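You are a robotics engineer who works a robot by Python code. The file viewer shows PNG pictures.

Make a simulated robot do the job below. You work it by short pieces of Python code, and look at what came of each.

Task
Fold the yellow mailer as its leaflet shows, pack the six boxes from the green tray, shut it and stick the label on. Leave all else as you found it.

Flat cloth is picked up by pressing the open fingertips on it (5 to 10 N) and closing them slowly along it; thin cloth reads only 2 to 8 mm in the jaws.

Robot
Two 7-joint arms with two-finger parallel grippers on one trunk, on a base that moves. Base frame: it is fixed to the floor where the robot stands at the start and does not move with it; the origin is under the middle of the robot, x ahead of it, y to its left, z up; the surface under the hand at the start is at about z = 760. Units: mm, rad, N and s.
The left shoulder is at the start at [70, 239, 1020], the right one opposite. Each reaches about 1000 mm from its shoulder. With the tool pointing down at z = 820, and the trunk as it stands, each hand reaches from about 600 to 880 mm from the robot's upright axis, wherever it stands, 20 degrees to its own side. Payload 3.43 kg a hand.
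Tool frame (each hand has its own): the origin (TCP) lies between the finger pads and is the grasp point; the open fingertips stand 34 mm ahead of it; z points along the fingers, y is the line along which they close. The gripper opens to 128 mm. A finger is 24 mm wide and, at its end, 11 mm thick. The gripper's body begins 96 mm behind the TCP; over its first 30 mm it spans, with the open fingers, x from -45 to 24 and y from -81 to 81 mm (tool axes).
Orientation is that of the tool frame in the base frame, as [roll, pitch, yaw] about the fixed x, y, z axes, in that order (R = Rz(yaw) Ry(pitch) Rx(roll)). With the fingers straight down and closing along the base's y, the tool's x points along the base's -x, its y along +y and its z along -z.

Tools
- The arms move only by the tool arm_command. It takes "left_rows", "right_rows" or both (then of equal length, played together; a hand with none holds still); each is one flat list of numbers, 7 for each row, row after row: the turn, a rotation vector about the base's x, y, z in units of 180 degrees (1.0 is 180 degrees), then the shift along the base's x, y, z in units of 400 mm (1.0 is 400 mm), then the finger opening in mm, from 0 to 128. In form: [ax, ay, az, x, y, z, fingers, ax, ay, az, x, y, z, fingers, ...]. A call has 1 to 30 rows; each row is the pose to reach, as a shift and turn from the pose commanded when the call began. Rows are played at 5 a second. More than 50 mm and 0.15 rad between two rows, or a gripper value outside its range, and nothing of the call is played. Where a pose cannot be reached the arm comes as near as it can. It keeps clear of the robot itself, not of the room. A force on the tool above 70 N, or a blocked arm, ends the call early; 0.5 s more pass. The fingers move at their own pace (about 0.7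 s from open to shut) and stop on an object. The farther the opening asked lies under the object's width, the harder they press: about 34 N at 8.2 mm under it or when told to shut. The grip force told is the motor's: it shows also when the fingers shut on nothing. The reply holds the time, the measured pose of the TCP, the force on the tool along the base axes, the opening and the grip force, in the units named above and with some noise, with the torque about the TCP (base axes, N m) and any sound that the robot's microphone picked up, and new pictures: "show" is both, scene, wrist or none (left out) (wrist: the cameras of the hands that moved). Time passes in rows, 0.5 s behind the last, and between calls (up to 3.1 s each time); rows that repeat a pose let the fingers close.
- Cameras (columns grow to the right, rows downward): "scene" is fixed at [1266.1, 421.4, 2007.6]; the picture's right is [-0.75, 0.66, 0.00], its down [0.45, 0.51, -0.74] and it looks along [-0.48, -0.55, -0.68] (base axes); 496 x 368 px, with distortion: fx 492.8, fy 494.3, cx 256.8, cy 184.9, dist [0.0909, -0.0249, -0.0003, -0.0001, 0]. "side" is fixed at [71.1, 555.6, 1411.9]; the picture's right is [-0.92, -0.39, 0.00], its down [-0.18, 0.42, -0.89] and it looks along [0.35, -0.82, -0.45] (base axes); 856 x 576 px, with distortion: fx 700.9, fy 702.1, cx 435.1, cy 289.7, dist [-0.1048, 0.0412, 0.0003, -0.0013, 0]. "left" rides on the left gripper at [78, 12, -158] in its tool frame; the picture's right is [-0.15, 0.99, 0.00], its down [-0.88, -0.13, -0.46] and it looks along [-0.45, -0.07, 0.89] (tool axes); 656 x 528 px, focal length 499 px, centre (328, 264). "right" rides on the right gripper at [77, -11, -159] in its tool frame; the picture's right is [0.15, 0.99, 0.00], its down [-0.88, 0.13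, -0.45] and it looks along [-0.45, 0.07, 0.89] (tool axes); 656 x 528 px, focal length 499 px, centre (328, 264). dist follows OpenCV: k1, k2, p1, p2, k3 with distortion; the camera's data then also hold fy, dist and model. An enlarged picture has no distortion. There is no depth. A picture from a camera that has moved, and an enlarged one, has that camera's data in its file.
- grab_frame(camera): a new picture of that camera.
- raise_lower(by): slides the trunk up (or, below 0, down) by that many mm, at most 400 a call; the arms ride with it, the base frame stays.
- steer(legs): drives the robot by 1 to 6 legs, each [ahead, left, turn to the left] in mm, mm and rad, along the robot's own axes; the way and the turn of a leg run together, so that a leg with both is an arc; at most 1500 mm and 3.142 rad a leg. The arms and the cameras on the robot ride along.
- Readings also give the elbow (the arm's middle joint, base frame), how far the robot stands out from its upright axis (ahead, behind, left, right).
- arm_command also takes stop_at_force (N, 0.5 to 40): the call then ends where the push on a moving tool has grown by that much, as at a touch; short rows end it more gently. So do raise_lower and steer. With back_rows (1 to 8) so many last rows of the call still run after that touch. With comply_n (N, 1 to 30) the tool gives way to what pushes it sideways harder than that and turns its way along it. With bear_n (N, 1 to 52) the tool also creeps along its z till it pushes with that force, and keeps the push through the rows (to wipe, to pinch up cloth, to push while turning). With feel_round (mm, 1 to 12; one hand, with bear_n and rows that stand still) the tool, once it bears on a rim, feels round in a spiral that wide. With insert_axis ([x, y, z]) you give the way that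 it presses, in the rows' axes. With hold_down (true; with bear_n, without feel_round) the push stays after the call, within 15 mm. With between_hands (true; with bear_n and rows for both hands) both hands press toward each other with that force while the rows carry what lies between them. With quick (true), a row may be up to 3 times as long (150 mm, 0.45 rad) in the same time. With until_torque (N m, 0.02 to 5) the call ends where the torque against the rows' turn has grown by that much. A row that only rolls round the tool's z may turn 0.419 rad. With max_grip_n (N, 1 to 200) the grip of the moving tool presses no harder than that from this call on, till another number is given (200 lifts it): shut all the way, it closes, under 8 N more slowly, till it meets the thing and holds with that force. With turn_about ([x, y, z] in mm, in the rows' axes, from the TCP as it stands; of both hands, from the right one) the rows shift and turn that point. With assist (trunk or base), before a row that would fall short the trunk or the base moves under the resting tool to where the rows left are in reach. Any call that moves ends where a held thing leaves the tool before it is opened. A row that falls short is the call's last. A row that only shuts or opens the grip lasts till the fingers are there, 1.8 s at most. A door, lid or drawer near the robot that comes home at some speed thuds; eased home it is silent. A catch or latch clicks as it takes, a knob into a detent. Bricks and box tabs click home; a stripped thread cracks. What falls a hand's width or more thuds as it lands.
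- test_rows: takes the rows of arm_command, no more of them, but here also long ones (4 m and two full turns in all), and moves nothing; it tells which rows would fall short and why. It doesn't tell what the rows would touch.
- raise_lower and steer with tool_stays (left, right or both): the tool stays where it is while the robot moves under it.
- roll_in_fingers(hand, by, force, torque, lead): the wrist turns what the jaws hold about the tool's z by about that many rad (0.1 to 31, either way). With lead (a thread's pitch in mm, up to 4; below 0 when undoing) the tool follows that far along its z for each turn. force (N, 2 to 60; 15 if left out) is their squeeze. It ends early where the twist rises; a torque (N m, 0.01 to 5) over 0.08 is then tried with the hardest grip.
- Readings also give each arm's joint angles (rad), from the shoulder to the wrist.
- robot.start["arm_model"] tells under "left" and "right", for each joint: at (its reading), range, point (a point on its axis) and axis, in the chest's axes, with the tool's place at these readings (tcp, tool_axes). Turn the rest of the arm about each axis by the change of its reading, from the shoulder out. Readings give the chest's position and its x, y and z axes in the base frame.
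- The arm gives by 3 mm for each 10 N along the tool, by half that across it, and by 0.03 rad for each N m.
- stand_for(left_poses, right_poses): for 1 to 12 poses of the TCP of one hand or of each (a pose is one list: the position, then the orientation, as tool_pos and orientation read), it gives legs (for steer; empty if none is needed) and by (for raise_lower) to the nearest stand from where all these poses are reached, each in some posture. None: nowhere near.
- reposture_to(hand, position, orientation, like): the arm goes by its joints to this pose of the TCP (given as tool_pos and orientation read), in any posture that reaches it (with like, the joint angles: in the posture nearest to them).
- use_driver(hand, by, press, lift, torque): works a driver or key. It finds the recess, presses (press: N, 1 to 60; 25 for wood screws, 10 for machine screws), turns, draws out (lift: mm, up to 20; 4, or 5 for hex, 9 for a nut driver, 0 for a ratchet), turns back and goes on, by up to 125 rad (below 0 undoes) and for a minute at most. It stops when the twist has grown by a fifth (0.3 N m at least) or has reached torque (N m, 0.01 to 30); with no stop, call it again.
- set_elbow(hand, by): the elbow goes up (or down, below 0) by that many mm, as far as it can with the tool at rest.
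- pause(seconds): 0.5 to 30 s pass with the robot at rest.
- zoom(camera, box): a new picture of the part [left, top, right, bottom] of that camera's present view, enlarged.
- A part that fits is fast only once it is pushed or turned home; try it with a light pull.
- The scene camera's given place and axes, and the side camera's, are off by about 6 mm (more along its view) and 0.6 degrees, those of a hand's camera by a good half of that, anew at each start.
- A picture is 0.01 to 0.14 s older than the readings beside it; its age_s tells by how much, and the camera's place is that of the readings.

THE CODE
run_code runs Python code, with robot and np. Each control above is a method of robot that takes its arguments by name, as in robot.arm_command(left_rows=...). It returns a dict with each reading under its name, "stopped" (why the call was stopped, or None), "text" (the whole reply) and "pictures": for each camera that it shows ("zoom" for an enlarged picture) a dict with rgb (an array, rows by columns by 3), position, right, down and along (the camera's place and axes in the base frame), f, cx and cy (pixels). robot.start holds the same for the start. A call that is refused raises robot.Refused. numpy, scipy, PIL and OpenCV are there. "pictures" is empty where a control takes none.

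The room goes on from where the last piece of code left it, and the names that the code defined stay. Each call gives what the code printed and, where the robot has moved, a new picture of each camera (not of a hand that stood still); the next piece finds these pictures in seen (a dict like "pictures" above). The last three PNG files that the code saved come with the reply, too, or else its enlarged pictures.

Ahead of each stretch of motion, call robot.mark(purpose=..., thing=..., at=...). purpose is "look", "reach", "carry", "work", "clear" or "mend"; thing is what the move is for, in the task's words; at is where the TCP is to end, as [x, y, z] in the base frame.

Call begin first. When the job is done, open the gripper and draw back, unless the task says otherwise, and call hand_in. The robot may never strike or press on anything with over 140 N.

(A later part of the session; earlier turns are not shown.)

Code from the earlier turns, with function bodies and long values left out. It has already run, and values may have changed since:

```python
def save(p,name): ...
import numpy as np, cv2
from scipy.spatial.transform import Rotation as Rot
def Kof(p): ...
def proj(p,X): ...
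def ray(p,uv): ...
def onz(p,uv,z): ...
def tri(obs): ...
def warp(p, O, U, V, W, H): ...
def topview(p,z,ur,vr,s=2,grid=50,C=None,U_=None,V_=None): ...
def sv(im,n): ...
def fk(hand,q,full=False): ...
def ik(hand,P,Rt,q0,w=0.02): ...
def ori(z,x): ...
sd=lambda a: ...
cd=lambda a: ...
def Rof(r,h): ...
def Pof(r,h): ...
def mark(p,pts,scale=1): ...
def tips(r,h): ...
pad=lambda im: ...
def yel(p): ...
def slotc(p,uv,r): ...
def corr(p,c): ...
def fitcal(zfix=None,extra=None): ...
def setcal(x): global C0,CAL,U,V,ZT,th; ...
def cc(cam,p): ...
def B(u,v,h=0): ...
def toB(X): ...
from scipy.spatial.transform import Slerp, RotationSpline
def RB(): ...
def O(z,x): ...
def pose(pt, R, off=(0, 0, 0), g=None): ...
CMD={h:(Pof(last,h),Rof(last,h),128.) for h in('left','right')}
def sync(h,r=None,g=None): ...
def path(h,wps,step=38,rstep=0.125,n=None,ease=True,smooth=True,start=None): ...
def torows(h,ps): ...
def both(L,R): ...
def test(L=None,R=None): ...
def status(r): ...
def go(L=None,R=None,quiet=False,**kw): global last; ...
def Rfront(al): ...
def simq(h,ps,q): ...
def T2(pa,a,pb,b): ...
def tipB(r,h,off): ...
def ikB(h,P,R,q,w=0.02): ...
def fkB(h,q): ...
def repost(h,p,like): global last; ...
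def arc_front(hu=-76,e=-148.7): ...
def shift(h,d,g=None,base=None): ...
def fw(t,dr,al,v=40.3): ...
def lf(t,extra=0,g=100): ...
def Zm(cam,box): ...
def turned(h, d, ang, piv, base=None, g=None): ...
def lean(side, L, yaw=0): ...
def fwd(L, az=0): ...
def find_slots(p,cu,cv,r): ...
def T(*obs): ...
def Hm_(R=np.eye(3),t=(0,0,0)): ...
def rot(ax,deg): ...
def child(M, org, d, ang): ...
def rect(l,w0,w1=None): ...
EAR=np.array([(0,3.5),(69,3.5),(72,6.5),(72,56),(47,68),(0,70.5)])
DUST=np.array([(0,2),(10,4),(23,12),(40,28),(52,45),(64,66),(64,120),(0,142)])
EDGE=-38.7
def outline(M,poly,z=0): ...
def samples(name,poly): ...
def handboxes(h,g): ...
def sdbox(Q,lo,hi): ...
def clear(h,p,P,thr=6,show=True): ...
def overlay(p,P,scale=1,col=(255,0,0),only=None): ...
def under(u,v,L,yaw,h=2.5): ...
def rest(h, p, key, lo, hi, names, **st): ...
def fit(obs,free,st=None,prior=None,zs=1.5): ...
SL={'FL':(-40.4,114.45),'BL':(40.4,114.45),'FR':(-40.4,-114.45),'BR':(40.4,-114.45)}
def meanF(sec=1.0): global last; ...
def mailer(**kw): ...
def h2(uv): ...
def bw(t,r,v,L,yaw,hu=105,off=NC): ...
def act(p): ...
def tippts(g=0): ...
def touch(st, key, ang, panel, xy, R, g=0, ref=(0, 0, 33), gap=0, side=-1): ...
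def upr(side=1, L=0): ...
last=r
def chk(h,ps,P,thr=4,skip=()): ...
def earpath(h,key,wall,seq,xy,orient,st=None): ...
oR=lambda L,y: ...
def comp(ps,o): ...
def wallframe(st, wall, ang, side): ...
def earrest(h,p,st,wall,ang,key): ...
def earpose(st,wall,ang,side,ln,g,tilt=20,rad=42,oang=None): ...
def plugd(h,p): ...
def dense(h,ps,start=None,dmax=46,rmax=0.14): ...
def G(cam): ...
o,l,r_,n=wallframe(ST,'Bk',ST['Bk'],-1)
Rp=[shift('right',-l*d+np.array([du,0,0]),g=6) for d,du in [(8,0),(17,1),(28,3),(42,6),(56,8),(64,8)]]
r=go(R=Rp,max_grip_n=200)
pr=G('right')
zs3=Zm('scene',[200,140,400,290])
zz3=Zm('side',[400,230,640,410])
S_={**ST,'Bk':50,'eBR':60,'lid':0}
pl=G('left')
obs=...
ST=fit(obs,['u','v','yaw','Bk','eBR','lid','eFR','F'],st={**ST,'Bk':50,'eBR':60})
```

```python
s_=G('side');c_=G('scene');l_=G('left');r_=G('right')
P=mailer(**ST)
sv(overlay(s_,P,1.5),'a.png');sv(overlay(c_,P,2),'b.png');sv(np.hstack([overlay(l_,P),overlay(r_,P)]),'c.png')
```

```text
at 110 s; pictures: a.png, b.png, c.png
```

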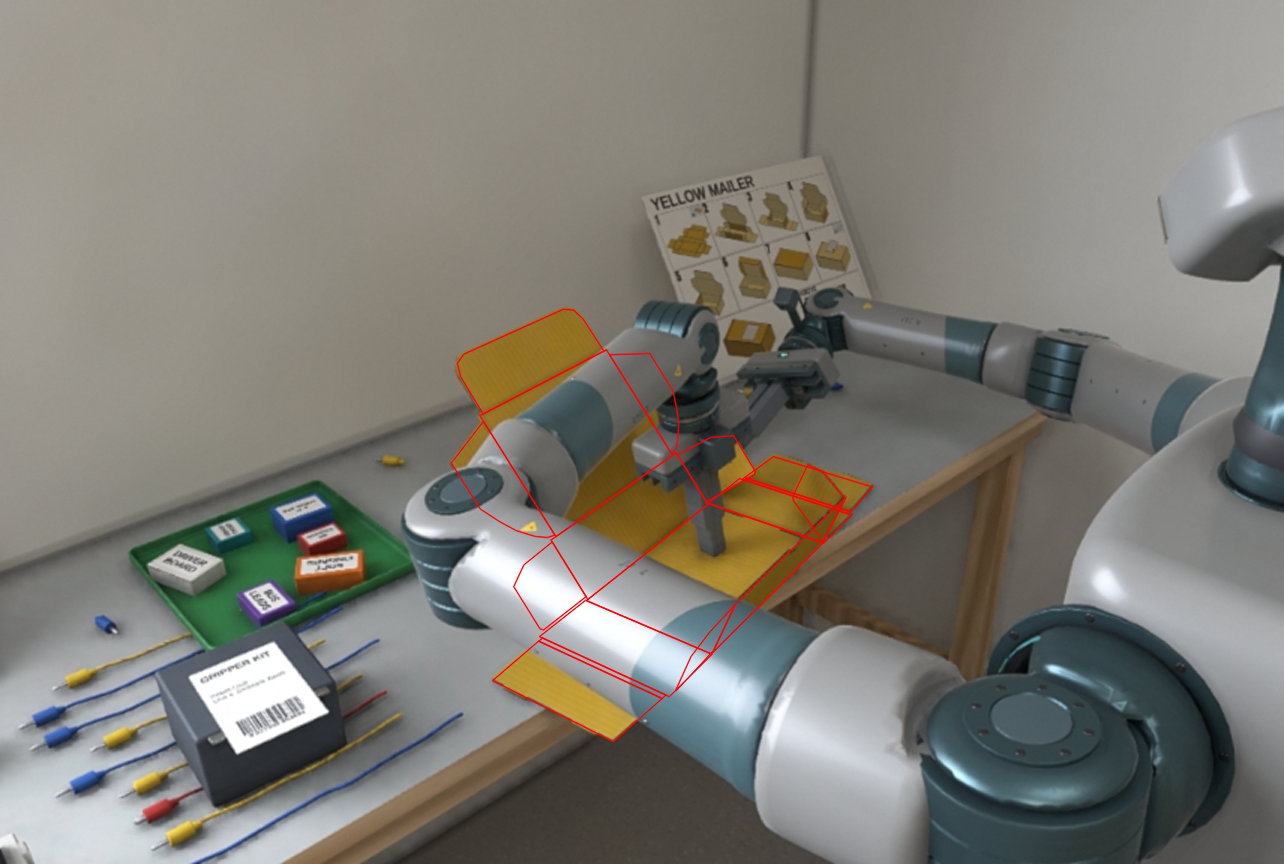

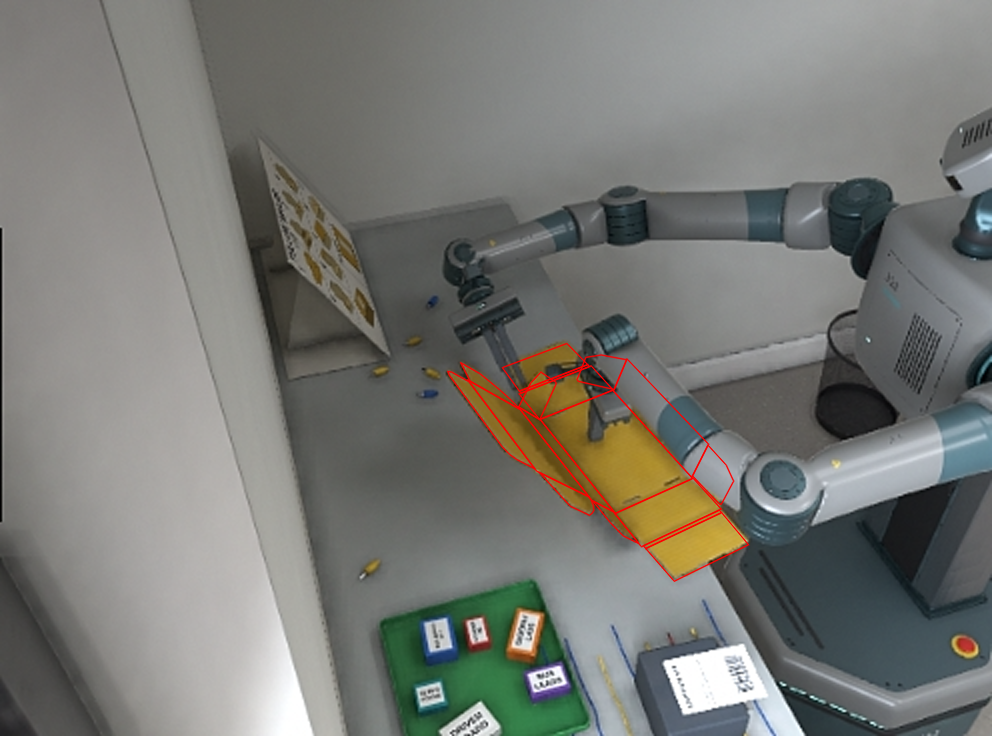

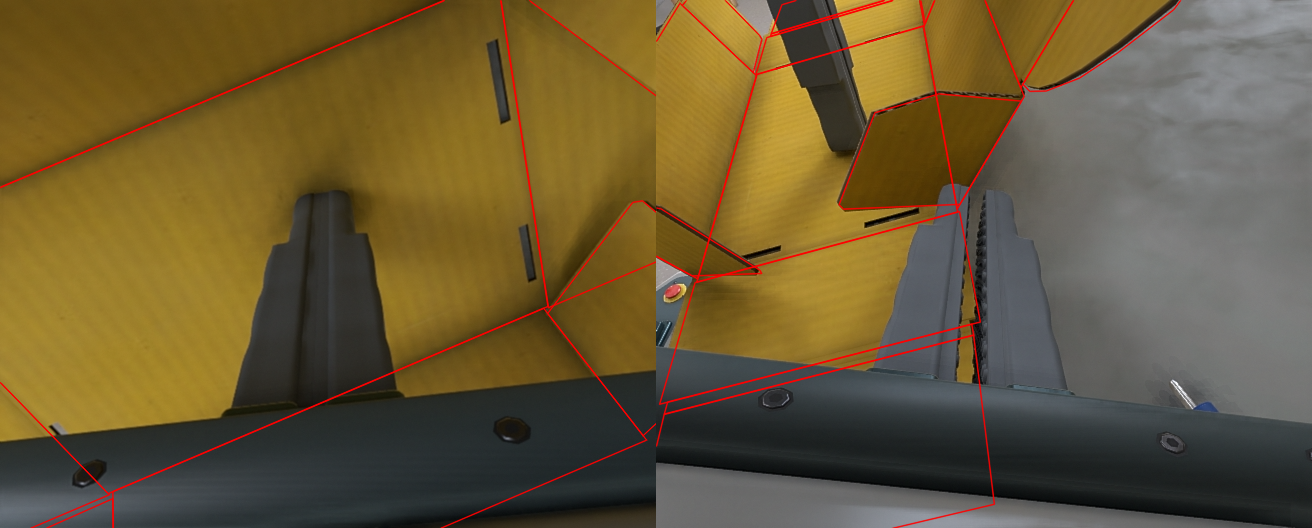

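```python
print(EAR,DUST,EDGE)
def Rz_(a): return Rot.from_rotvec([0,0,np.radians(a)]).as_matrix()
def ML(u,v,h,st=None):   # mailer-local -> box frame
    st=st or ST;c,s=cd(st['yaw']),sd(st['yaw']);return np.array([st['u']+c*u-s*v,st['v']+s*u+c*v,h])
def LM(p,st=None):
    st=st or ST;c,s=cd(st['yaw']),sd(st['yaw']);a,b=p[0]-st['u'],p[1]-st['v'];return np.array([c*a+s*b,-s*a+c*b,p[2]])
def ul(L,az=0): return Rz_(ST['yaw']+az)@upr(1,L)
seq=[(0,50,10,(58,-8)),(0,58,0,(58,-8)),(15,68,0,(58,-4)),(40,70,0,(56,0)),(65,64,0,(54,0)),(90,56,0,(52,0)),(110,50,0,(52,8)),(128,48,0,(52,16))]
pB=earpath('left','eBL','Bk',seq,(52,-34),ul)
for p,o in zip(pB,simq('left',pB,last['left_joint angles'])): print(LM(toB(p[0]+p[1]@[0,0,34])).round(),o)
seqF=[(0,71,10,(58,8)),(0,78,0,(58,8)),(15,85,0,(58,4)),(40,86,0,(56,0)),(65,80,0,(54,0)),(90,74,0,(52,0)),(110,70,0,(52,-8)),(128,68,0,(52,-16))]
pF=earpath('left','eFL','F',seqF,(52,34),ul,{**ST,'eBL':64})
for p,o in zip(pF,simq('left',pF,last['left_joint angles'])): print(LM(toB(p[0]+p[1]@[0,0,34])).round(),o)
for L in (0,8,12):
    p=pose(ML(0,-55,3),Rz_(ST['yaw'])@upr(-1,L),(0,0,34),0)
    print(L,toB(p[0]).round(),simq('right',[p]*3,[1.47,-0.1,-1.4,1.45,-1.6,1.5,-1.3])[-1],simq('right',[p]*3,last['right_joint angles'])[-1],clear('right',p,mailer(**{**ST,'Bk':78})))
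print([j['range'] for j in robot.start['arm_model']['right']['joints']] if 'joints' in robot.start['arm_model']['right'] else robot.start['arm_model']['right'])
```

```text
[[ 0.   3.5]
 [69.   3.5]
 [72.   6.5]
 [72.  56. ]
 [47.  68. ]
 [ 0.  70.5]] [[  0   2]
 [ 10   4]
 [ 23  12]
 [ 40  28]
 [ 52  45]
 [ 64  66]
 [ 64 120]
 [  0 142]] -38.7
eBL 0 [ 92. 213.  26.] [('table', 'f-', -1.3)]
eBL 0 [ 81. 211.  38.] [('eBL', 'f+', -3.4)]
[120. 169.   8.] (array([ 0.96,  0.7 , -0.86,  1.55, -1.25,  1.17,  0.62]), np.float64(0.1), array([-208.,  580.,   83.]), array([ 79., 413., 152.]))
[110. 169.  20.] (array([ 0.97,  0.71, -0.86,  1.6 , -1.26,  1.17,  0.66]), np.float64(0.0), array([-211.,  586.,   87.]), array([ 68., 411., 163.]))
[ 92. 172.  31.] (array([ 0.94,  0.77, -0.86,  1.73, -1.31,  1.08,  0.8 ]), np.float64(0.0), array([-227.,  605.,   90.]), array([ 34., 408., 174.]))
[ 68. 167.  40.] (array([ 0.95,  0.81, -0.88,  1.89, -1.43,  1.03,  1.01]), np.float64(0.0), array([-236.,  617.,   97.]), array([ -3., 391., 191.]))
[ 54. 150.  50.] (array([ 0.99,  0.79, -0.9 ,  1.93, -1.5 ,  1.05,  1.12]), np.float64(0.0), array([-223.,  609.,  104.]), array([-12., 366., 208.]))
[ 53. 124.  58.] (array([ 1.05,  0.72, -0.94,  1.93, -1.55,  1.08,  1.2 ]), np.float64(0.0), array([-200.,  589.,  111.]), array([ -7., 335., 224.]))
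[ 59. 106.  60.] (array([ 1.05,  0.69, -0.95,  1.99, -1.74,  1.06,  1.44]), np.float64(0.0), array([-193.,  578.,  106.]), array([-25., 311., 226.]))
[66. 90. 56.] (array([ 1.03,  0.65, -0.95,  2.04, -1.95,  1.08,  1.68]), np.float64(0.0), array([-187.,  563.,   95.]), array([-42., 285., 222.]))
[-112.  169.   25.] (array([ 0.87,  1.02, -1.1 ,  2.46, -1.98,  0.73,  1.68]), np.float64(13.8), array([-302.,  673.,  114.]), array([-191.,  358.,  163.]))
[-98. 169.  31.] (array([ 0.9 ,  1.02, -1.1 ,  2.46, -1.98,  0.75,  1.7 ]), np.float64(6.5), array([-299.,  673.,  119.]), array([-188.,  358.,  172.]))
[-80. 171.  35.] (array([ 0.94,  1.02, -1.1 ,  2.4 , -1.81,  0.73,  1.53]), np.float64(0.1), array([-295.,  675.,  129.]), array([-165.,  366.,  178.]))
[-56. 166.  37.] (array([ 1.  ,  0.98, -1.1 ,  2.28, -1.63,  0.8 ,  1.34]), np.float64(0.0), array([-274.,  663.,  132.]), array([-124.,  365.,  188.]))
[-41. 150.  42.] (array([ 1.05,  0.91, -1.11,  2.24, -1.64,  0.86,  1.38]), np.float64(0.0), array([-248.,  645.,  134.]), array([-104.,  347.,  200.]))
[-36. 124.  48.] (array([ 1.1 ,  0.83, -1.13,  2.21, -1.68,  0.92,  1.46]), np.float64(0.0), array([-219.,  621.,  136.]), array([-93., 317., 214.]))
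[-40. 107.  51.] (array([ 1.12,  0.77, -1.12,  2.12, -1.53,  0.97,  1.26]), np.float64(0.0), array([-201.,  601.,  133.]), array([-64., 304., 217.]))
[-46.  92.  50.] (array([ 1.13,  0.7 , -1.11,  2.03, -1.41,  1.04,  1.07]), np.float64(0.0), array([-184.,  580.,  128.]), array([-38., 288., 216.]))
0 [ 21. -59.  37.] (array([ 1.58,  0.59, -1.57,  1.81, -1.56,  1.58,  1.03]), np.float64(0.0), array([-122., -365.,  270.]), array([ 21., -59., 273.])) (array([ 1.59,  0.59, -1.58,  1.81, -1.55,  1.57,  1.03]), np.float64(0.0), array([-122., -365.,  273.]), array([ 21., -59., 273.])) [('base', 'f+', 0.1), ('base', 'f-', 0.1), ('table', 'f+', 3.0), ('table', 'f-', 3.0)]
8 [ 22. -64.  37.] (array([ 1.53,  0.66, -1.49,  1.81, -1.51,  1.51,  0.95]), np.float64(0.0), array([-137., -390.,  253.]), array([ 29., -96., 270.])) (array([ 1.54,  0.66, -1.51,  1.81, -1.5 ,  1.5 ,  0.95]), np.float64(0.0), array([-137., -390.,  256.]), array([ 29., -96., 270.])) [('base', 'f+', -1.2), ('base', 'f-', 0.5), ('table', 'f+', 1.4), ('table', 'f-', 3.0)]
12 [ 23. -66.  36.] (array([ 1.51,  0.69, -1.47,  1.8 , -1.48,  1.47,  0.91]), np.float64(0.0), array([-145., -401.,  246.]), array([  33., -114.,  267.])) (array([ 1.52,  0.69, -1.49,  1.8 , -1.47,  1.46,  0.91]), np.float64(0.0), array([-145., -401.,  250.]), array([  33., -114.,  267.])) [('base', 'f+', -1.9), ('base', 'f-', 0.6), ('table', 'f+', 0.6), ('table', 'f-', 3.0)]
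{'at': [0.44052, 1.95128, -0.22131, 2.23786, -1.15314, 1.54357, -2.60613], 'range': [[-1.15192, 2.96706], [-0.40143, 2.56563], [-2.56563, 2.56563], [0.03491, 2.51327], [-2.86234, 2.86234], [-2.00713, 2.00713], [-3.00197, 3.00197]], 'point': [[66.9, -161.1, 0.9], [66.9, -237.2, 1.1], [46.5, -356.5, 44.4], [30.3, -637.3, 153.3], [138.3, -607.8, 164.1], [335.1, -491.0, 158.5], [335.4, -491.2, 103.5]], 'axis': [[0.0, -1.0, 0.0022], [-0.9032, -0.0009, -0.4291], [-0.1594, -0.9278, 0.3374], [-0.1905, 0.3643, 0.9116], [0.8597, 0.5103, -0.0243], [-0.5106, 0.8598, -0.0054], [0.0052, -0.0032, -1.0]], 'slides': [False, False, False, False, False, False, False], 'tcp': [336.3, -491.7, -77.5], 'tool_axes': [[-1.0, -0.0004, -0.0052], [-0.0004, 1.0, -0.0032], [0.0052, -0.0032, -1.0]]}
at 110 s; pictures: none, as the robot has not moved
```

```python
print(last['text'][:2500])
def boxpts(h,p):
    out=[]
    for b,(lo,hi) in handboxes(h,p[2]).items():
        g=np.array(np.meshgrid(*[np.linspace(a,c,4) for a,c in zip(lo,hi)])).reshape(3,-1).T;out.append(g)
    return np.vstack(out)@(RB().T@p[1]).T+toB(p[0])
def handgap(pl,pr):
    Q=(boxpts('left',pl)-toB(pr[0]))@(RB().T@pr[1])
    return round(float(min(sdbox(Q,lo,hi).min() for lo,hi in handboxes('right',pr[2]).values())),0)
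DISP=((5,410,0),(155,540,77))
def dispgap(el,wr,r=50):
    Q=el+np.linspace(0,1,20)[:,None]*(wr-el);return round(float(sdbox(Q,*DISP).min()-r))
TP=(0,0,34)
def tp(loc,R,g=None,st=None): return pose(ML(*loc,st=st),R,TP,g)
RL=ul(45,-5)
wl=[pose((36,-30,45),upr(1,15),TP,0),tp((65,110,95),ul(32,-8)),tp((128,212,85),RL),tp((140,196,58),RL),tp((140,168,32),RL)]
RH=Rz_(ST['yaw'])@upr(-1,0)
sl_=Slerp([0,1],Rot.from_matrix([CMD['right'][1],RH]))
wr=[pose((128,-185,70),sl_(.1).as_matrix(),TP,0),pose((80,-170,135),sl_(.5).as_matrix(),TP,0),pose((28,-85,115),sl_(.93).as_matrix(),TP),tp((0,-55,45),RH),tp((0,-55,8),RH)]
pr=path('right',wr);pl=path('left',wl,n=len(pr)-3);pl+= [pl[-1]]*3
P=mailer(**ST)
print(len(pr),[handgap(a,b) for a,b in zip(pl,pr)]);print(chk('left',pl,P,8));print(chk('right',pr,P,8))
for o in simq('left',pl,last['left_joint angles'])[::2]: print(o,dispgap(o[2],o[3]))
test(pl,pr)
```

```text
time: 109.8
left_tool_pos: [390.4, -372.2, 795.5]
left_orientation: [2.944, 0.039, -0.417]
left_contact_force: [1.8, 11.6, 27.8]
left_still pressing with: 28
left_moment: [0.3, -0.23, 0.06]
left_grip_width: 0.0
left_grip_force: 25.1
left_joint angles: [1.468, 0.101, -1.401, 1.449, -1.609, 1.532, 1.325]
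left_elbow: [436.0, 1.7, 986.5]
right_tool_pos: [419.5, -557.7, 815.4]
right_orientation: [-2.409, -1.035, 0.482]
right_contact_force: [0.0, 0.3, 0.1]
right_moment: [0.0, -0.01, -0.01]
right_grip_width: 5.1
right_grip_force: 0.1
right_joint angles: [1.232, 0.749, -1.19, 0.949, -0.672, 1.529, -1.206]
right_elbow: [39.2, -655.2, 924.0]
right joints allow a turn about the tool's z of: [4.712, -1.92]
trunk travel left (down, up): [-503.0, 437.0]
robot x, y, heading: [-121.5, -35.4, -0.4]
stands out: [787.0, 299.0, 320.0, 589.0]
chest position: [-117.0, -33.6, 1023.3]
chest axes: [[0.9199, -0.3921, -0.0021], [0.3921, 0.9199, 0.0], [0.0019, -0.0009, 1.0]]
18 [141.0, 161.0, 173.0, 192.0, 214.0, 238.0, 260.0, 279.0, 299.0, 316.0, 324.0, 318.0, 282.0, 247.0, 213.0, 196.0, 195.0, 196.0]
[]
[(17, [('base', 'f+', 5.1), ('base', 'f-', 5.1)])]
(array([ 1.49,  0.11, -1.4 ,  1.46, -1.59,  1.5 ,  1.33]), np.float64(0.0), array([-72., 341., 237.]), array([ 40.,  26., 286.])) 140
(array([ 1.53,  0.21, -1.37,  1.56, -1.54,  1.45,  1.34]), np.float64(0.0), array([-76., 385., 252.]), array([ 35.,  73., 317.])) 144
(array([ 1.52,  0.38, -1.32,  1.67, -1.49,  1.4 ,  1.31]), np.float64(0.0), array([-93., 456., 249.]), array([ 36., 154., 328.])) 148
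(array([ 1.48,  0.55, -1.26,  1.73, -1.43,  1.34,  1.21]), np.float64(0.0), array([-122.,  524.,  237.]), array([ 41., 241., 327.])) 152
(array([ 1.41,  0.7 , -1.2 ,  1.72, -1.35,  1.29,  1.07]), np.float64(0.0), array([-157.,  576.,  219.]), array([ 50., 325., 311.])) 146
(array([ 1.33,  0.8 , -1.14,  1.65, -1.26,  1.25,  0.88]), np.float64(0.0), array([-187.,  610.,  201.]), array([ 65., 402., 287.])) 129
(array([ 1.28,  0.76, -1.14,  1.56, -1.26,  1.2 ,  0.8 ]), np.float64(0.0), array([-182.,  599.,  181.]), array([ 86., 403., 248.])) 96
(array([ 1.25,  0.71, -1.17,  1.55, -1.3 ,  1.16,  0.81]), np.float64(0.0), array([-172.,  583.,  169.]), array([ 91., 377., 223.])) 76
(array([ 1.26,  0.71, -1.17,  1.55, -1.3 ,  1.15,  0.81]), np.float64(0.0), array([-172.,  583.,  169.]), array([ 91., 377., 223.])) 76
every row is in reach
at 110 s; pictures: scene, side
```

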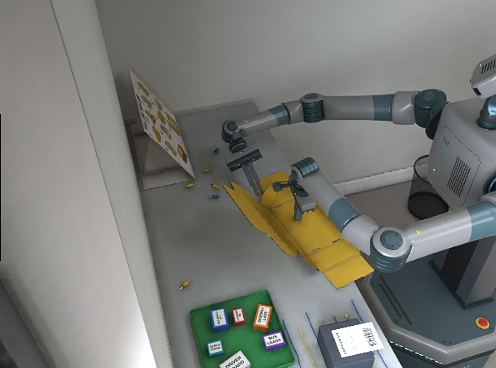

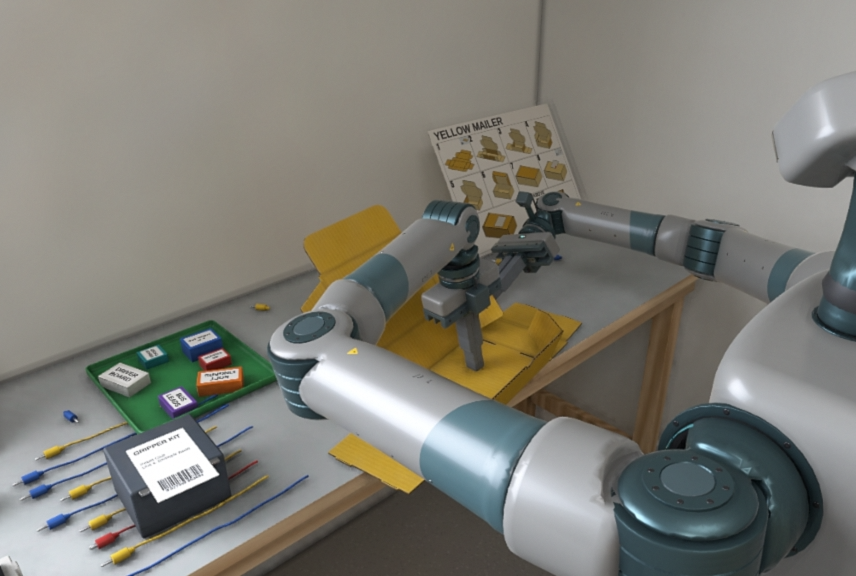

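```python
wl[-1]=tp((141,172,42),RL);wl[-2]=tp((140,198,66),RL);wl[-3]=tp((128,212,92),RL);wr[-1]=tp((0,-55,12),RH)
pr=path('right',wr);pl=path('left',wl,n=len(pr)-1)
robot.mark(purpose='reach',thing='mailer base and left back ear',at=[float(v) for v in pl[-1][0]])
r=go(pl,pr)
print(LM(tipB(r,'left',TP)).round(1),LM(tipB(r,'right',TP)).round(1),toB(r['left_elbow']).round())
```

```text
left tcp [108.3 217.3  55.9] cmd [110.6 215.6  66. ] z [ 0.064 -0.697 -0.715] x [ 0.994  0.109 -0.017] F [0.5 0.8 0.1] M [-0.01 -0.01  0.03] w 0.0 gf 24.6 q [1.19, 0.703, -1.045, 1.562, -1.351, 1.248, 0.831]
right tcp [ 21.7 -62.5  45.2] cmd [ 21.5 -59.2  46. ] z [-0.002  0.003 -1.   ] x [ 0.978  0.207 -0.001] F [0.4 0.1 0. ] M [ 0.   -0.03  0.01] w 0.0 gf 25.4 q [1.74, 0.586, -1.754, 1.827, -1.457, 1.445, 1.021]
t 114.4 chest [-115.3, -34.7, 1023.7] stopped: None ["left joints allow a turn about the tool's z of: [3.84, -2.269]", "right joints allow a turn about the tool's z of: [1.92, -4.014]"]
[138.5 174.5  31.6] [ -0.4 -58.1  11.2] [-178.  580.  151.]
at 114 s; pictures: scene, right, left, side
```

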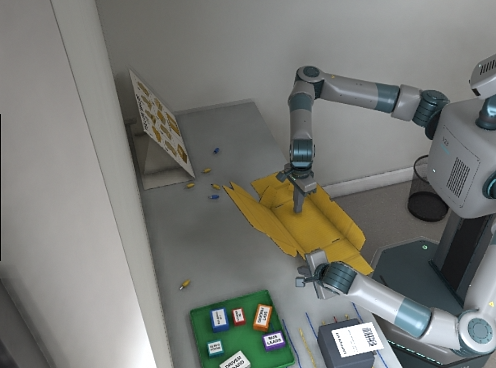

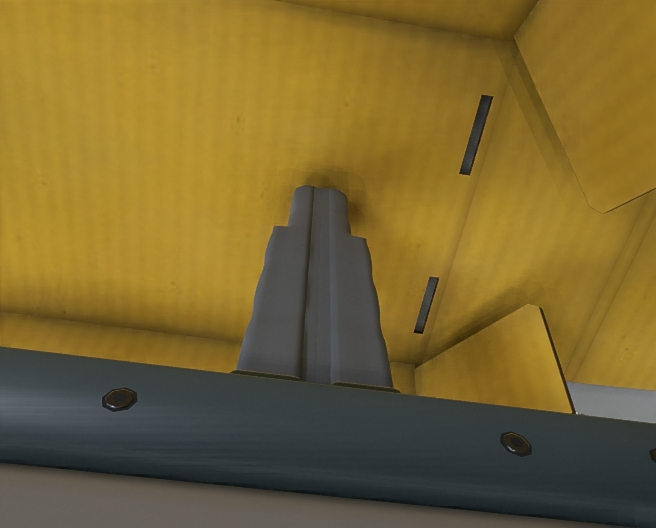

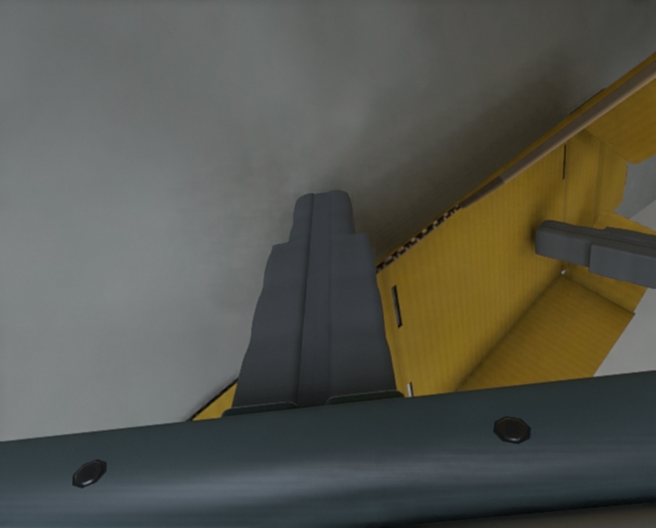

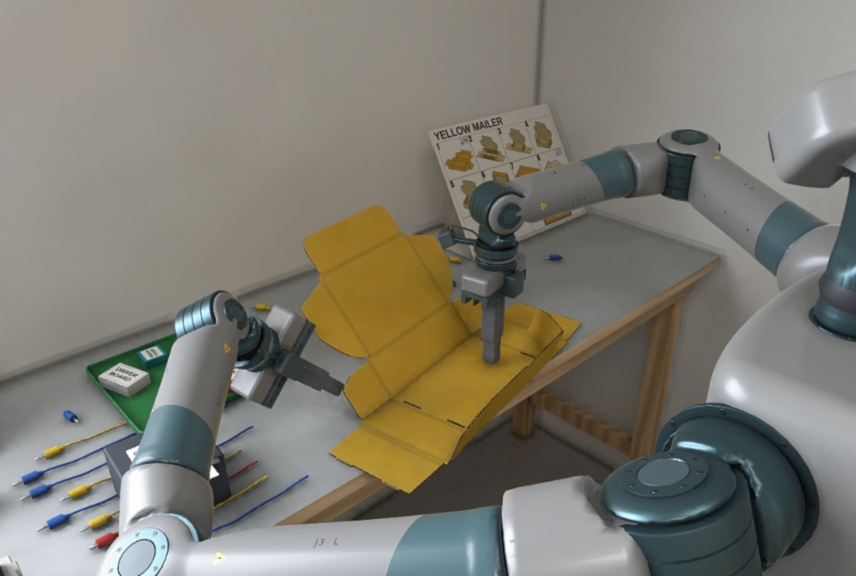

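```python
sync('left');sync('right')
robot.mark(purpose='work',thing='mailer base (hold down)',at=[float(v) for v in shift('right',(0,0,-8))[0]])
r=go(None,[shift('right',(0,0,-4)),shift('right',(0,0,-7)),shift('right',(0,0,-7))],bear_n=26,insert_axis=[0,0,-1],hold_down=True)
s_=G('side');c_=G('scene');l_=G('left');r_=G('right')
P=mailer(**ST)
sv(overlay(Zm('side',(280,190,620,510)),P),'a.png');sv(np.hstack([overlay(l_,P),overlay(r_,P)]),'c.png')
print(toB(CMD['left'][0]),toB(Pof(r,'left')))
```

```text
left tcp [107.7 217.4  55.6] cmd [108.3 217.3  55.9] z [ 0.066 -0.697 -0.714] x [ 0.994  0.11  -0.016] F [0.4 0.3 0.1] M [-0.01  0.02 -0.03] w 0.0 gf 24.4 q [1.189, 0.7, -1.045, 1.552, -1.351, 1.248, 0.824]
right tcp [ 21.8 -62.7  36.5] cmd [ 21.8 -62.7  36.5] z [ 0.001 -0.    -1.   ] x [0.979 0.205 0.001] F [-2.  -4.8 30.8] M [-0.2   0.15  0.05] w 0.0 gf 25.7 q [1.723, 0.585, -1.758, 1.824, -1.477, 1.438, 1.019]
t 115.6 chest [-117.9, -33.3, 1023.5] stopped: None ['right_still pressing with: 26', "right joints allow a turn about the tool's z of: [1.92, -4.014]"]
[108.30095809 217.28268339  55.90907984] [107.68288321 217.44996591  55.60907984]
at 116 s; pictures: scene, right, side, a.png, c.png
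```

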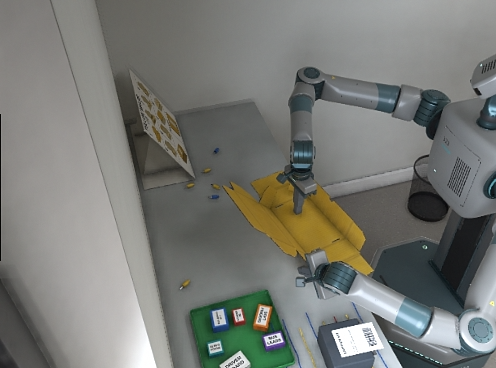

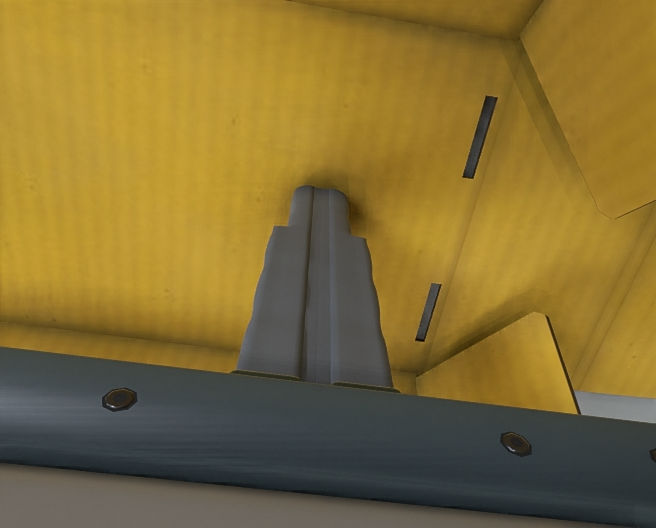

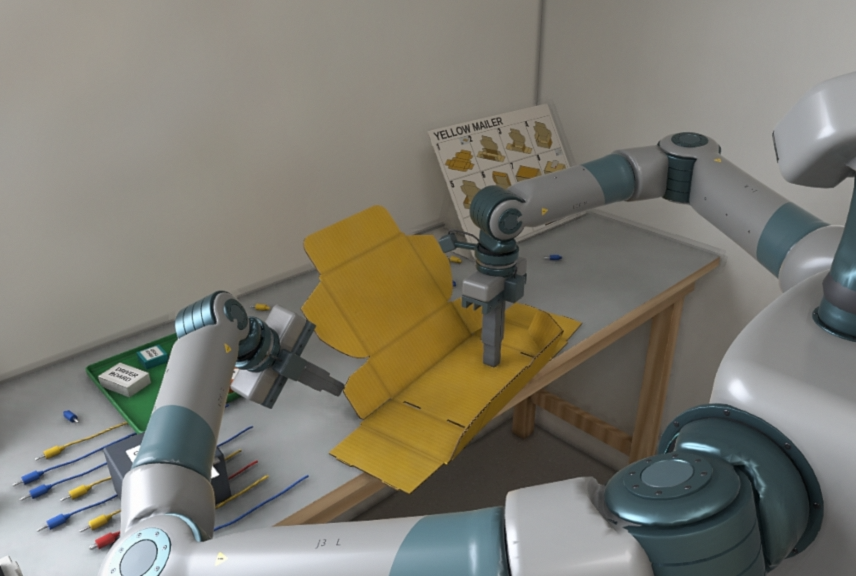

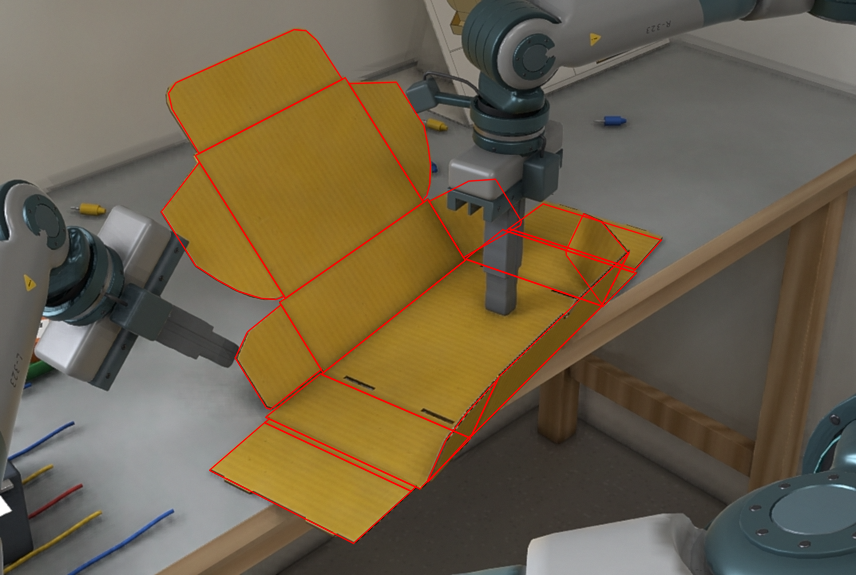

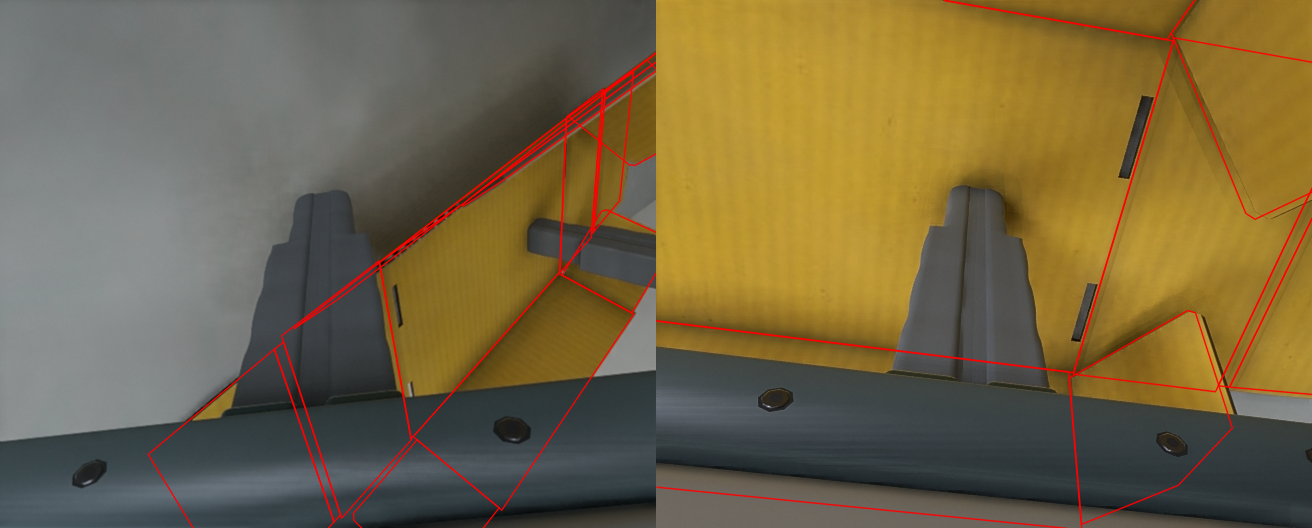

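```python
def quasi(h,ps,ear,wall,w0,k=3.0,st=None,wr=range(36,96,3)):
    st=st or ST
    for p in ps:
        best=None
        for w in wr:
            a,c=rest(h,p,ear,-1,150,[ear],**{**st,wall:w});a=0 if a is None else a
            E=k*(w-w0)**2/2+80*a
            if best is None or E<best[0]: best=(E,w,a,c)
        o=[x for x in clear(h,p,mailer(**{**st,wall:best[1],ear:best[2]}),thr=6) if x[0]!=ear]
        print(LM(toB(p[0]+p[1]@TP)).round(),best[1:3],best[3] and best[3][0][1],o)
def u2(L,az): return ul(L,az)
wB=[tp((112,166,30),u2(45,-5)),tp((88,166,32),u2(45,-5)),tp((66,162,36),u2(45,-5)),tp((50,146,41),u2(46,-3)),tp((45,122,45),u2(47,0)),tp((50,100,47),u2(48,3)),tp((60,82,45),u2(49,6))]
quasi('left',wB,'eBL','Bk',55,wr=range(40,90,4))
```

```text
Traceback (most recent call last):
  File "code80", line 6, in quasi
    a,c=rest(h,p,ear,-1,150,[ear],**{**st,wall:w});a=0 if a is None else a
        ~~~~^^^^^^^^^^^^^^^^^^^^^^^^^^^^^^^^^^^^^^
  File "code39", line 6, in rest
    P=mailer(**{**st,key:a});c=[x for x in clear(h,p,{k:P[k] for k in names},thr=0) if x[0]!='table']
                                           ~~~~~^^^^^^^^^^^^^^^^^^^^^^^^^^^^^^^^^^^
  File "code37", line 53, in clear
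    for b,(lo,hi) in handboxes(h,p[2]).items():
                     ~~~~~~~~~^^^^^^^^
  File "code37", line 43, in handboxes
    w=g/2;cy=12 if h=='left' else -11
      ~^~
TypeError: unsupported operand type(s) for /: 'NoneType' and 'int'
at 116 s; pictures: none, as the robot has not moved
```

```python
wB=[(p[0],p[1],0) for p in wB]
quasi('left',wB,'eBL','Bk',55,wr=range(40,90,4))
RF=lambda L,az: ul(L,az)
wF=[tp((-104,166,32),ul(45,-14),0),tp((-84,166,32),ul(45,-14),0),tp((-62,162,34),ul(45,-14),0),tp((-44,146,37),ul(45,-14),0),tp((-36,122,40),ul(46,-14),0),tp((-40,100,42),ul(47,-14),0),tp((-50,80,42),ul(48,-14),0)]
quasi('left',wF,'eFL','F',71,st={**ST,'eBL':64},wr=range(56,100,4))
```

```text
[112. 166.  30.] (68, 0) None []
[ 88. 166.  32.] (80, np.float64(13.0)) f+ []
[ 66. 162.  36.] (64, np.float64(48.0)) f+ []
[ 50. 146.  41.] (56, np.float64(72.0)) f+ []
[ 45. 122.  45.] (52, np.float64(96.0)) f+ []
[ 50. 100.  47.] (48, np.float64(120.0)) f+ []
[60. 82. 45.] (44, np.float64(138.0)) f+ []
[-104.  166.   32.] (84, 0) None []
[-84. 166.  32.] (92, np.float64(9.0)) f- []
[-62. 162.  34.] (92, np.float64(35.0)) f+ []
[-44. 146.  37.] (76, np.float64(72.0)) f+ []
[-36. 122.  40.] (72, np.float64(97.0)) f+ []
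[-40. 100.  42.] (64, np.float64(119.0)) f+ []
[-50.  80.  42.] (64, np.float64(143.0)) f+ []
at 116 s; pictures: none, as the robot has not moved
```

```python
pl=path('left',wB,step=17)
print(len(pl))
robot.mark(purpose='work',thing='left back ear',at=[float(v) for v in pl[-1][0]])
r=go(pl);print(LM(tipB(r,'left',TP)).round(1))
P=mailer(**{**ST,'eBL':138,'Bk':44})
sv(overlay(Zm('side',(280,190,620,510)),P),'a.png');sv(overlay(G('left'),P),'c.png')
```

```text
12
left tcp [ 43.6 112.7  64.9] cmd [ 44.6 111.5  67.3] z [ 0.234 -0.716 -0.658] x [0.952 0.305 0.007] F [0.7 0.5 0.8] M [-0.01 -0.03  0.01] w 0.0 gf 24.2 q [1.147, 0.668, -1.101, 1.95, -1.731, 1.016, 1.45]
right tcp [ 21.8 -62.4  36.5] cmd [ 21.8 -62.7  36.5] z [ 0.005 -0.004 -1.   ] x [0.978 0.208 0.004] F [-3.2 -4.6 24.5] M [-0.14  0.17  0.01] w 0.0 gf 25.8 q [1.723, 0.583, -1.758, 1.826, -1.478, 1.44, 1.023]
t 118.6 chest [-117.8, -33.5, 1024.0] stopped: None ['right_still pressing with: 26', "left joints allow a turn about the tool's z of: [4.363, -1.571]"]
[59.4 83.4 42.5]
at 119 s; pictures: scene, left, side, a.png, c.png
```

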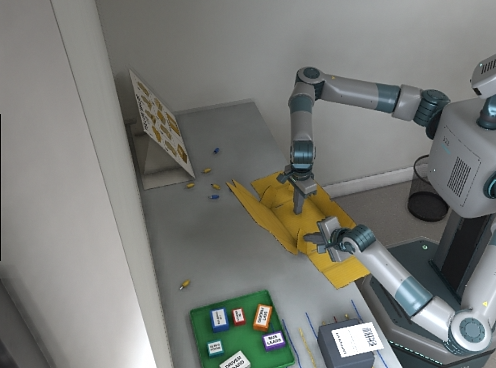

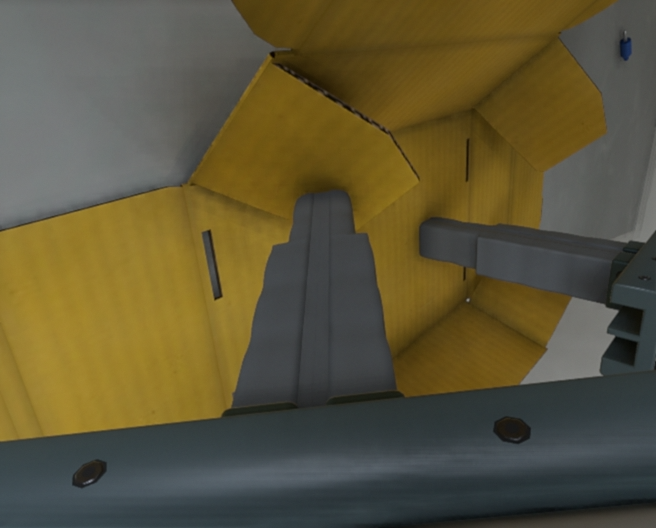

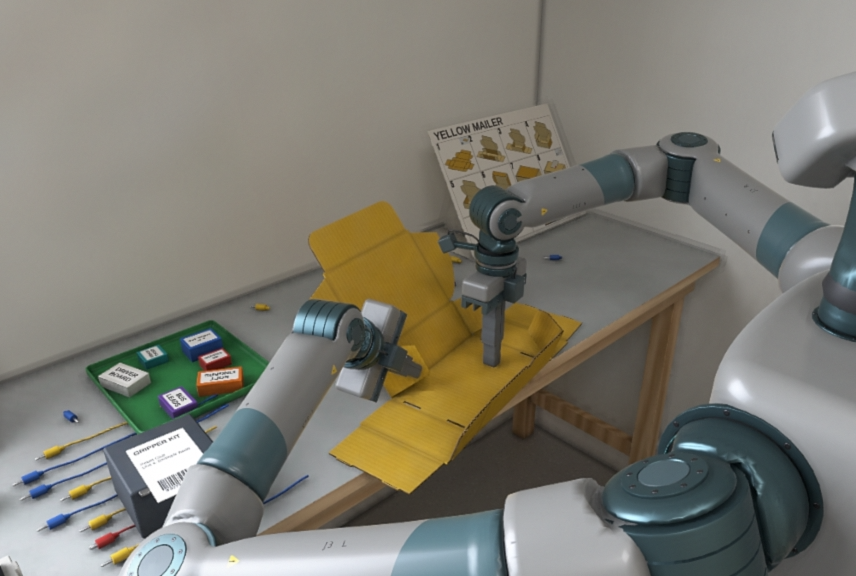

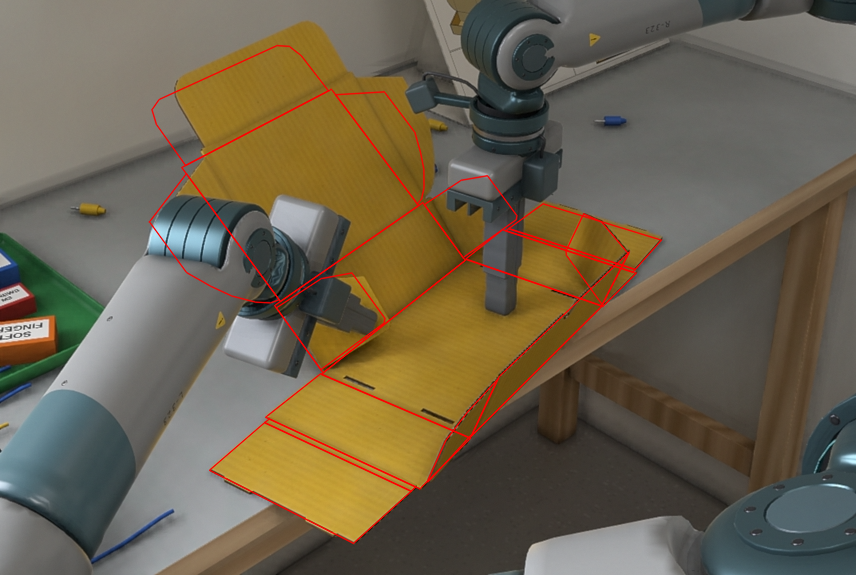

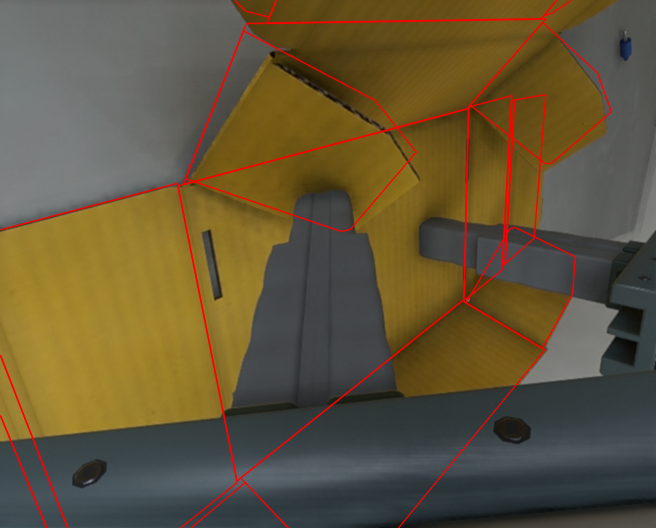

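```python
l_=G('left')
st1=fit([(l_,'eBL',(72,-56),(419,181),0),(l_,'eBL',(0,-70.5),(272,55),0),(l_,'eBL',(47,-68),(386,131),0)],['Bk','eBL'],{**ST,'eBL':138})
wr_=[tp((42,112,66),ul(47,0),0),tp((10,160,85),ul(45,-6),0),tp((-70,196,85),ul(45,-14),0),tp((-122,196,62),ul(45,-14),0),tp((-124,170,36),ul(45,-14),0)]
a=path('left',wr_,step=36,ease=False);b=path('left',wF[:-1]+[tp((-52,78,40),ul(48,-14),0)],step=17,start=a[-1])
print(len(a),len(b),chk('left',a,mailer(**{**ST,'eBL':70,'Bk':54}),5))
for o in simq('left',a+b,last['left_joint angles'])[::3]: print(o,dispgap(o[2],o[3]))
print(min(handgap(p,CMD['right']) for p in a+b));t=test(a+b)
```

```text
{'Bk': 52.6, 'eBL': 138.4} res [1.  3.2 0.9]
8 12 [(0, [('eBL', 'f-', -3.8), ('eBL', 'F-', -0.1)]), (1, [('eBL', 'f-', 2.0)])]
(array([ 1.18,  0.7 , -1.07,  1.94, -1.58,  1.09,  1.33]), np.float64(0.0), array([-178.,  579.,  147.]), array([-11., 303., 247.])) 104
(array([ 1.18,  0.87, -1.01,  2.09, -1.36,  1.19,  1.16]), np.float64(0.0), array([-222.,  633.,  166.]), array([-57., 359., 276.])) 150
(array([ 1.1 ,  0.95, -1.03,  2.36, -1.42,  1.11,  1.26]), np.float64(0.1), array([-254.,  657.,  156.]), array([-142.,  352.,  252.])) 180
(array([ 1.08,  0.87, -1.08,  2.28, -1.5 ,  1.1 ,  1.24]), np.float64(0.0), array([-233.,  632.,  135.]), array([-115.,  327.,  223.])) 144
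(array([ 1.1 ,  0.83, -1.07,  2.14, -1.45,  1.13,  1.13]), np.float64(0.0), array([-220.,  621.,  137.]), array([-72., 330., 225.])) 120
(array([ 1.13,  0.74, -1.09,  2.05, -1.46,  1.14,  1.13]), np.float64(0.0), array([-192.,  590.,  134.]), array([-42., 302., 228.])) 105
(array([ 1.13,  0.66, -1.11,  2.05, -1.51,  1.1 ,  1.2 ]), np.float64(0.0), array([-174.,  564.,  126.]), array([-46., 266., 223.])) 100
88.0
every row is in reach
at 119 s; pictures: scene, side
```

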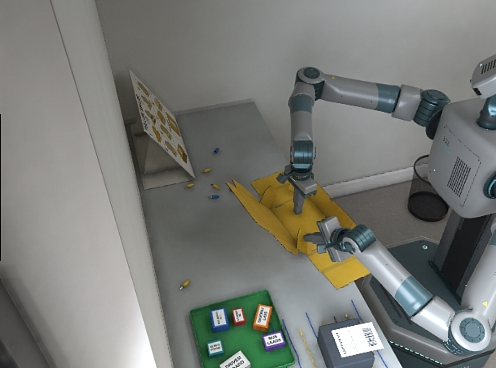

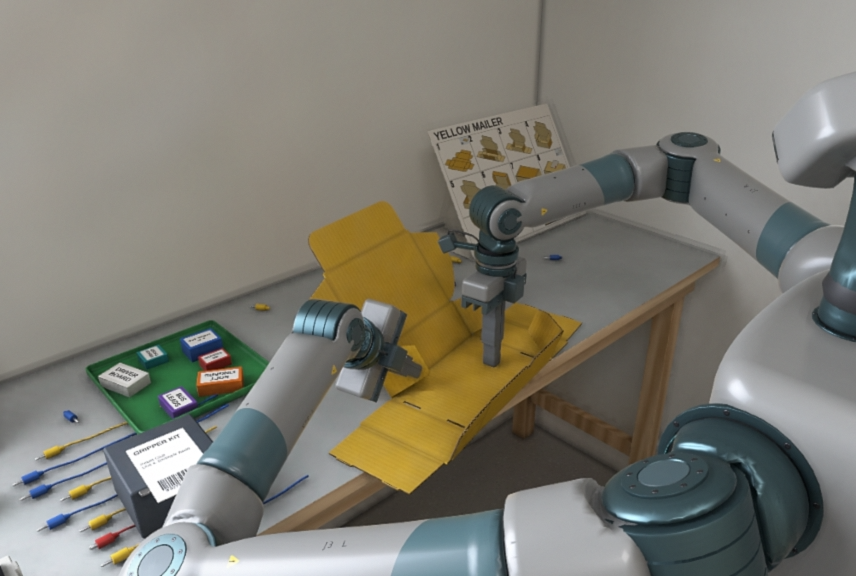

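```python
robot.mark(purpose='work',thing='left front ear',at=[float(v) for v in b[-1][0]])
r=go(a+b);print(LM(tipB(r,'left',TP)).round(1))
ST.update(eBL=70,Bk=53)
P=mailer(**{**ST,'eFL':140,'F':68})
sv(overlay(Zm('side',(280,190,620,510)),P),'a.png');sv(overlay(G('left'),P),'c.png');sv(overlay(Zm('scene',(200,150,400,300)),P),'b.png')
```

```text
left tcp [-54.4  84.9  59.4] cmd [-55.4  85.7  62.8] z [-0.026 -0.742 -0.67 ] x [ 0.999 -0.044  0.009] F [-0.3 -0.3  1.1] M [-0.01 -0.03  0.02] w 0.0 gf 24.4 q [1.115, 0.651, -1.101, 2.061, -1.545, 1.094, 1.208]
right tcp [ 21.9 -62.4  36.5] cmd [ 21.8 -62.7  36.5] z [ 0.005 -0.004 -1.   ] x [0.978 0.208 0.004] F [-1.7 -3.4 26. ] M [-0.15  0.13  0.02] w 0.0 gf 25.4 q [1.723, 0.583, -1.759, 1.824, -1.48, 1.44, 1.023]
t 123.9 chest [-116.4, -34.2, 1025.8] stopped: None ['right_still pressing with: 26', "left joints allow a turn about the tool's z of: [4.189, -1.745]"]
[-51.   77.   36.6]
at 124 s; pictures: scene, left, side, a.png, c.png, b.png
```

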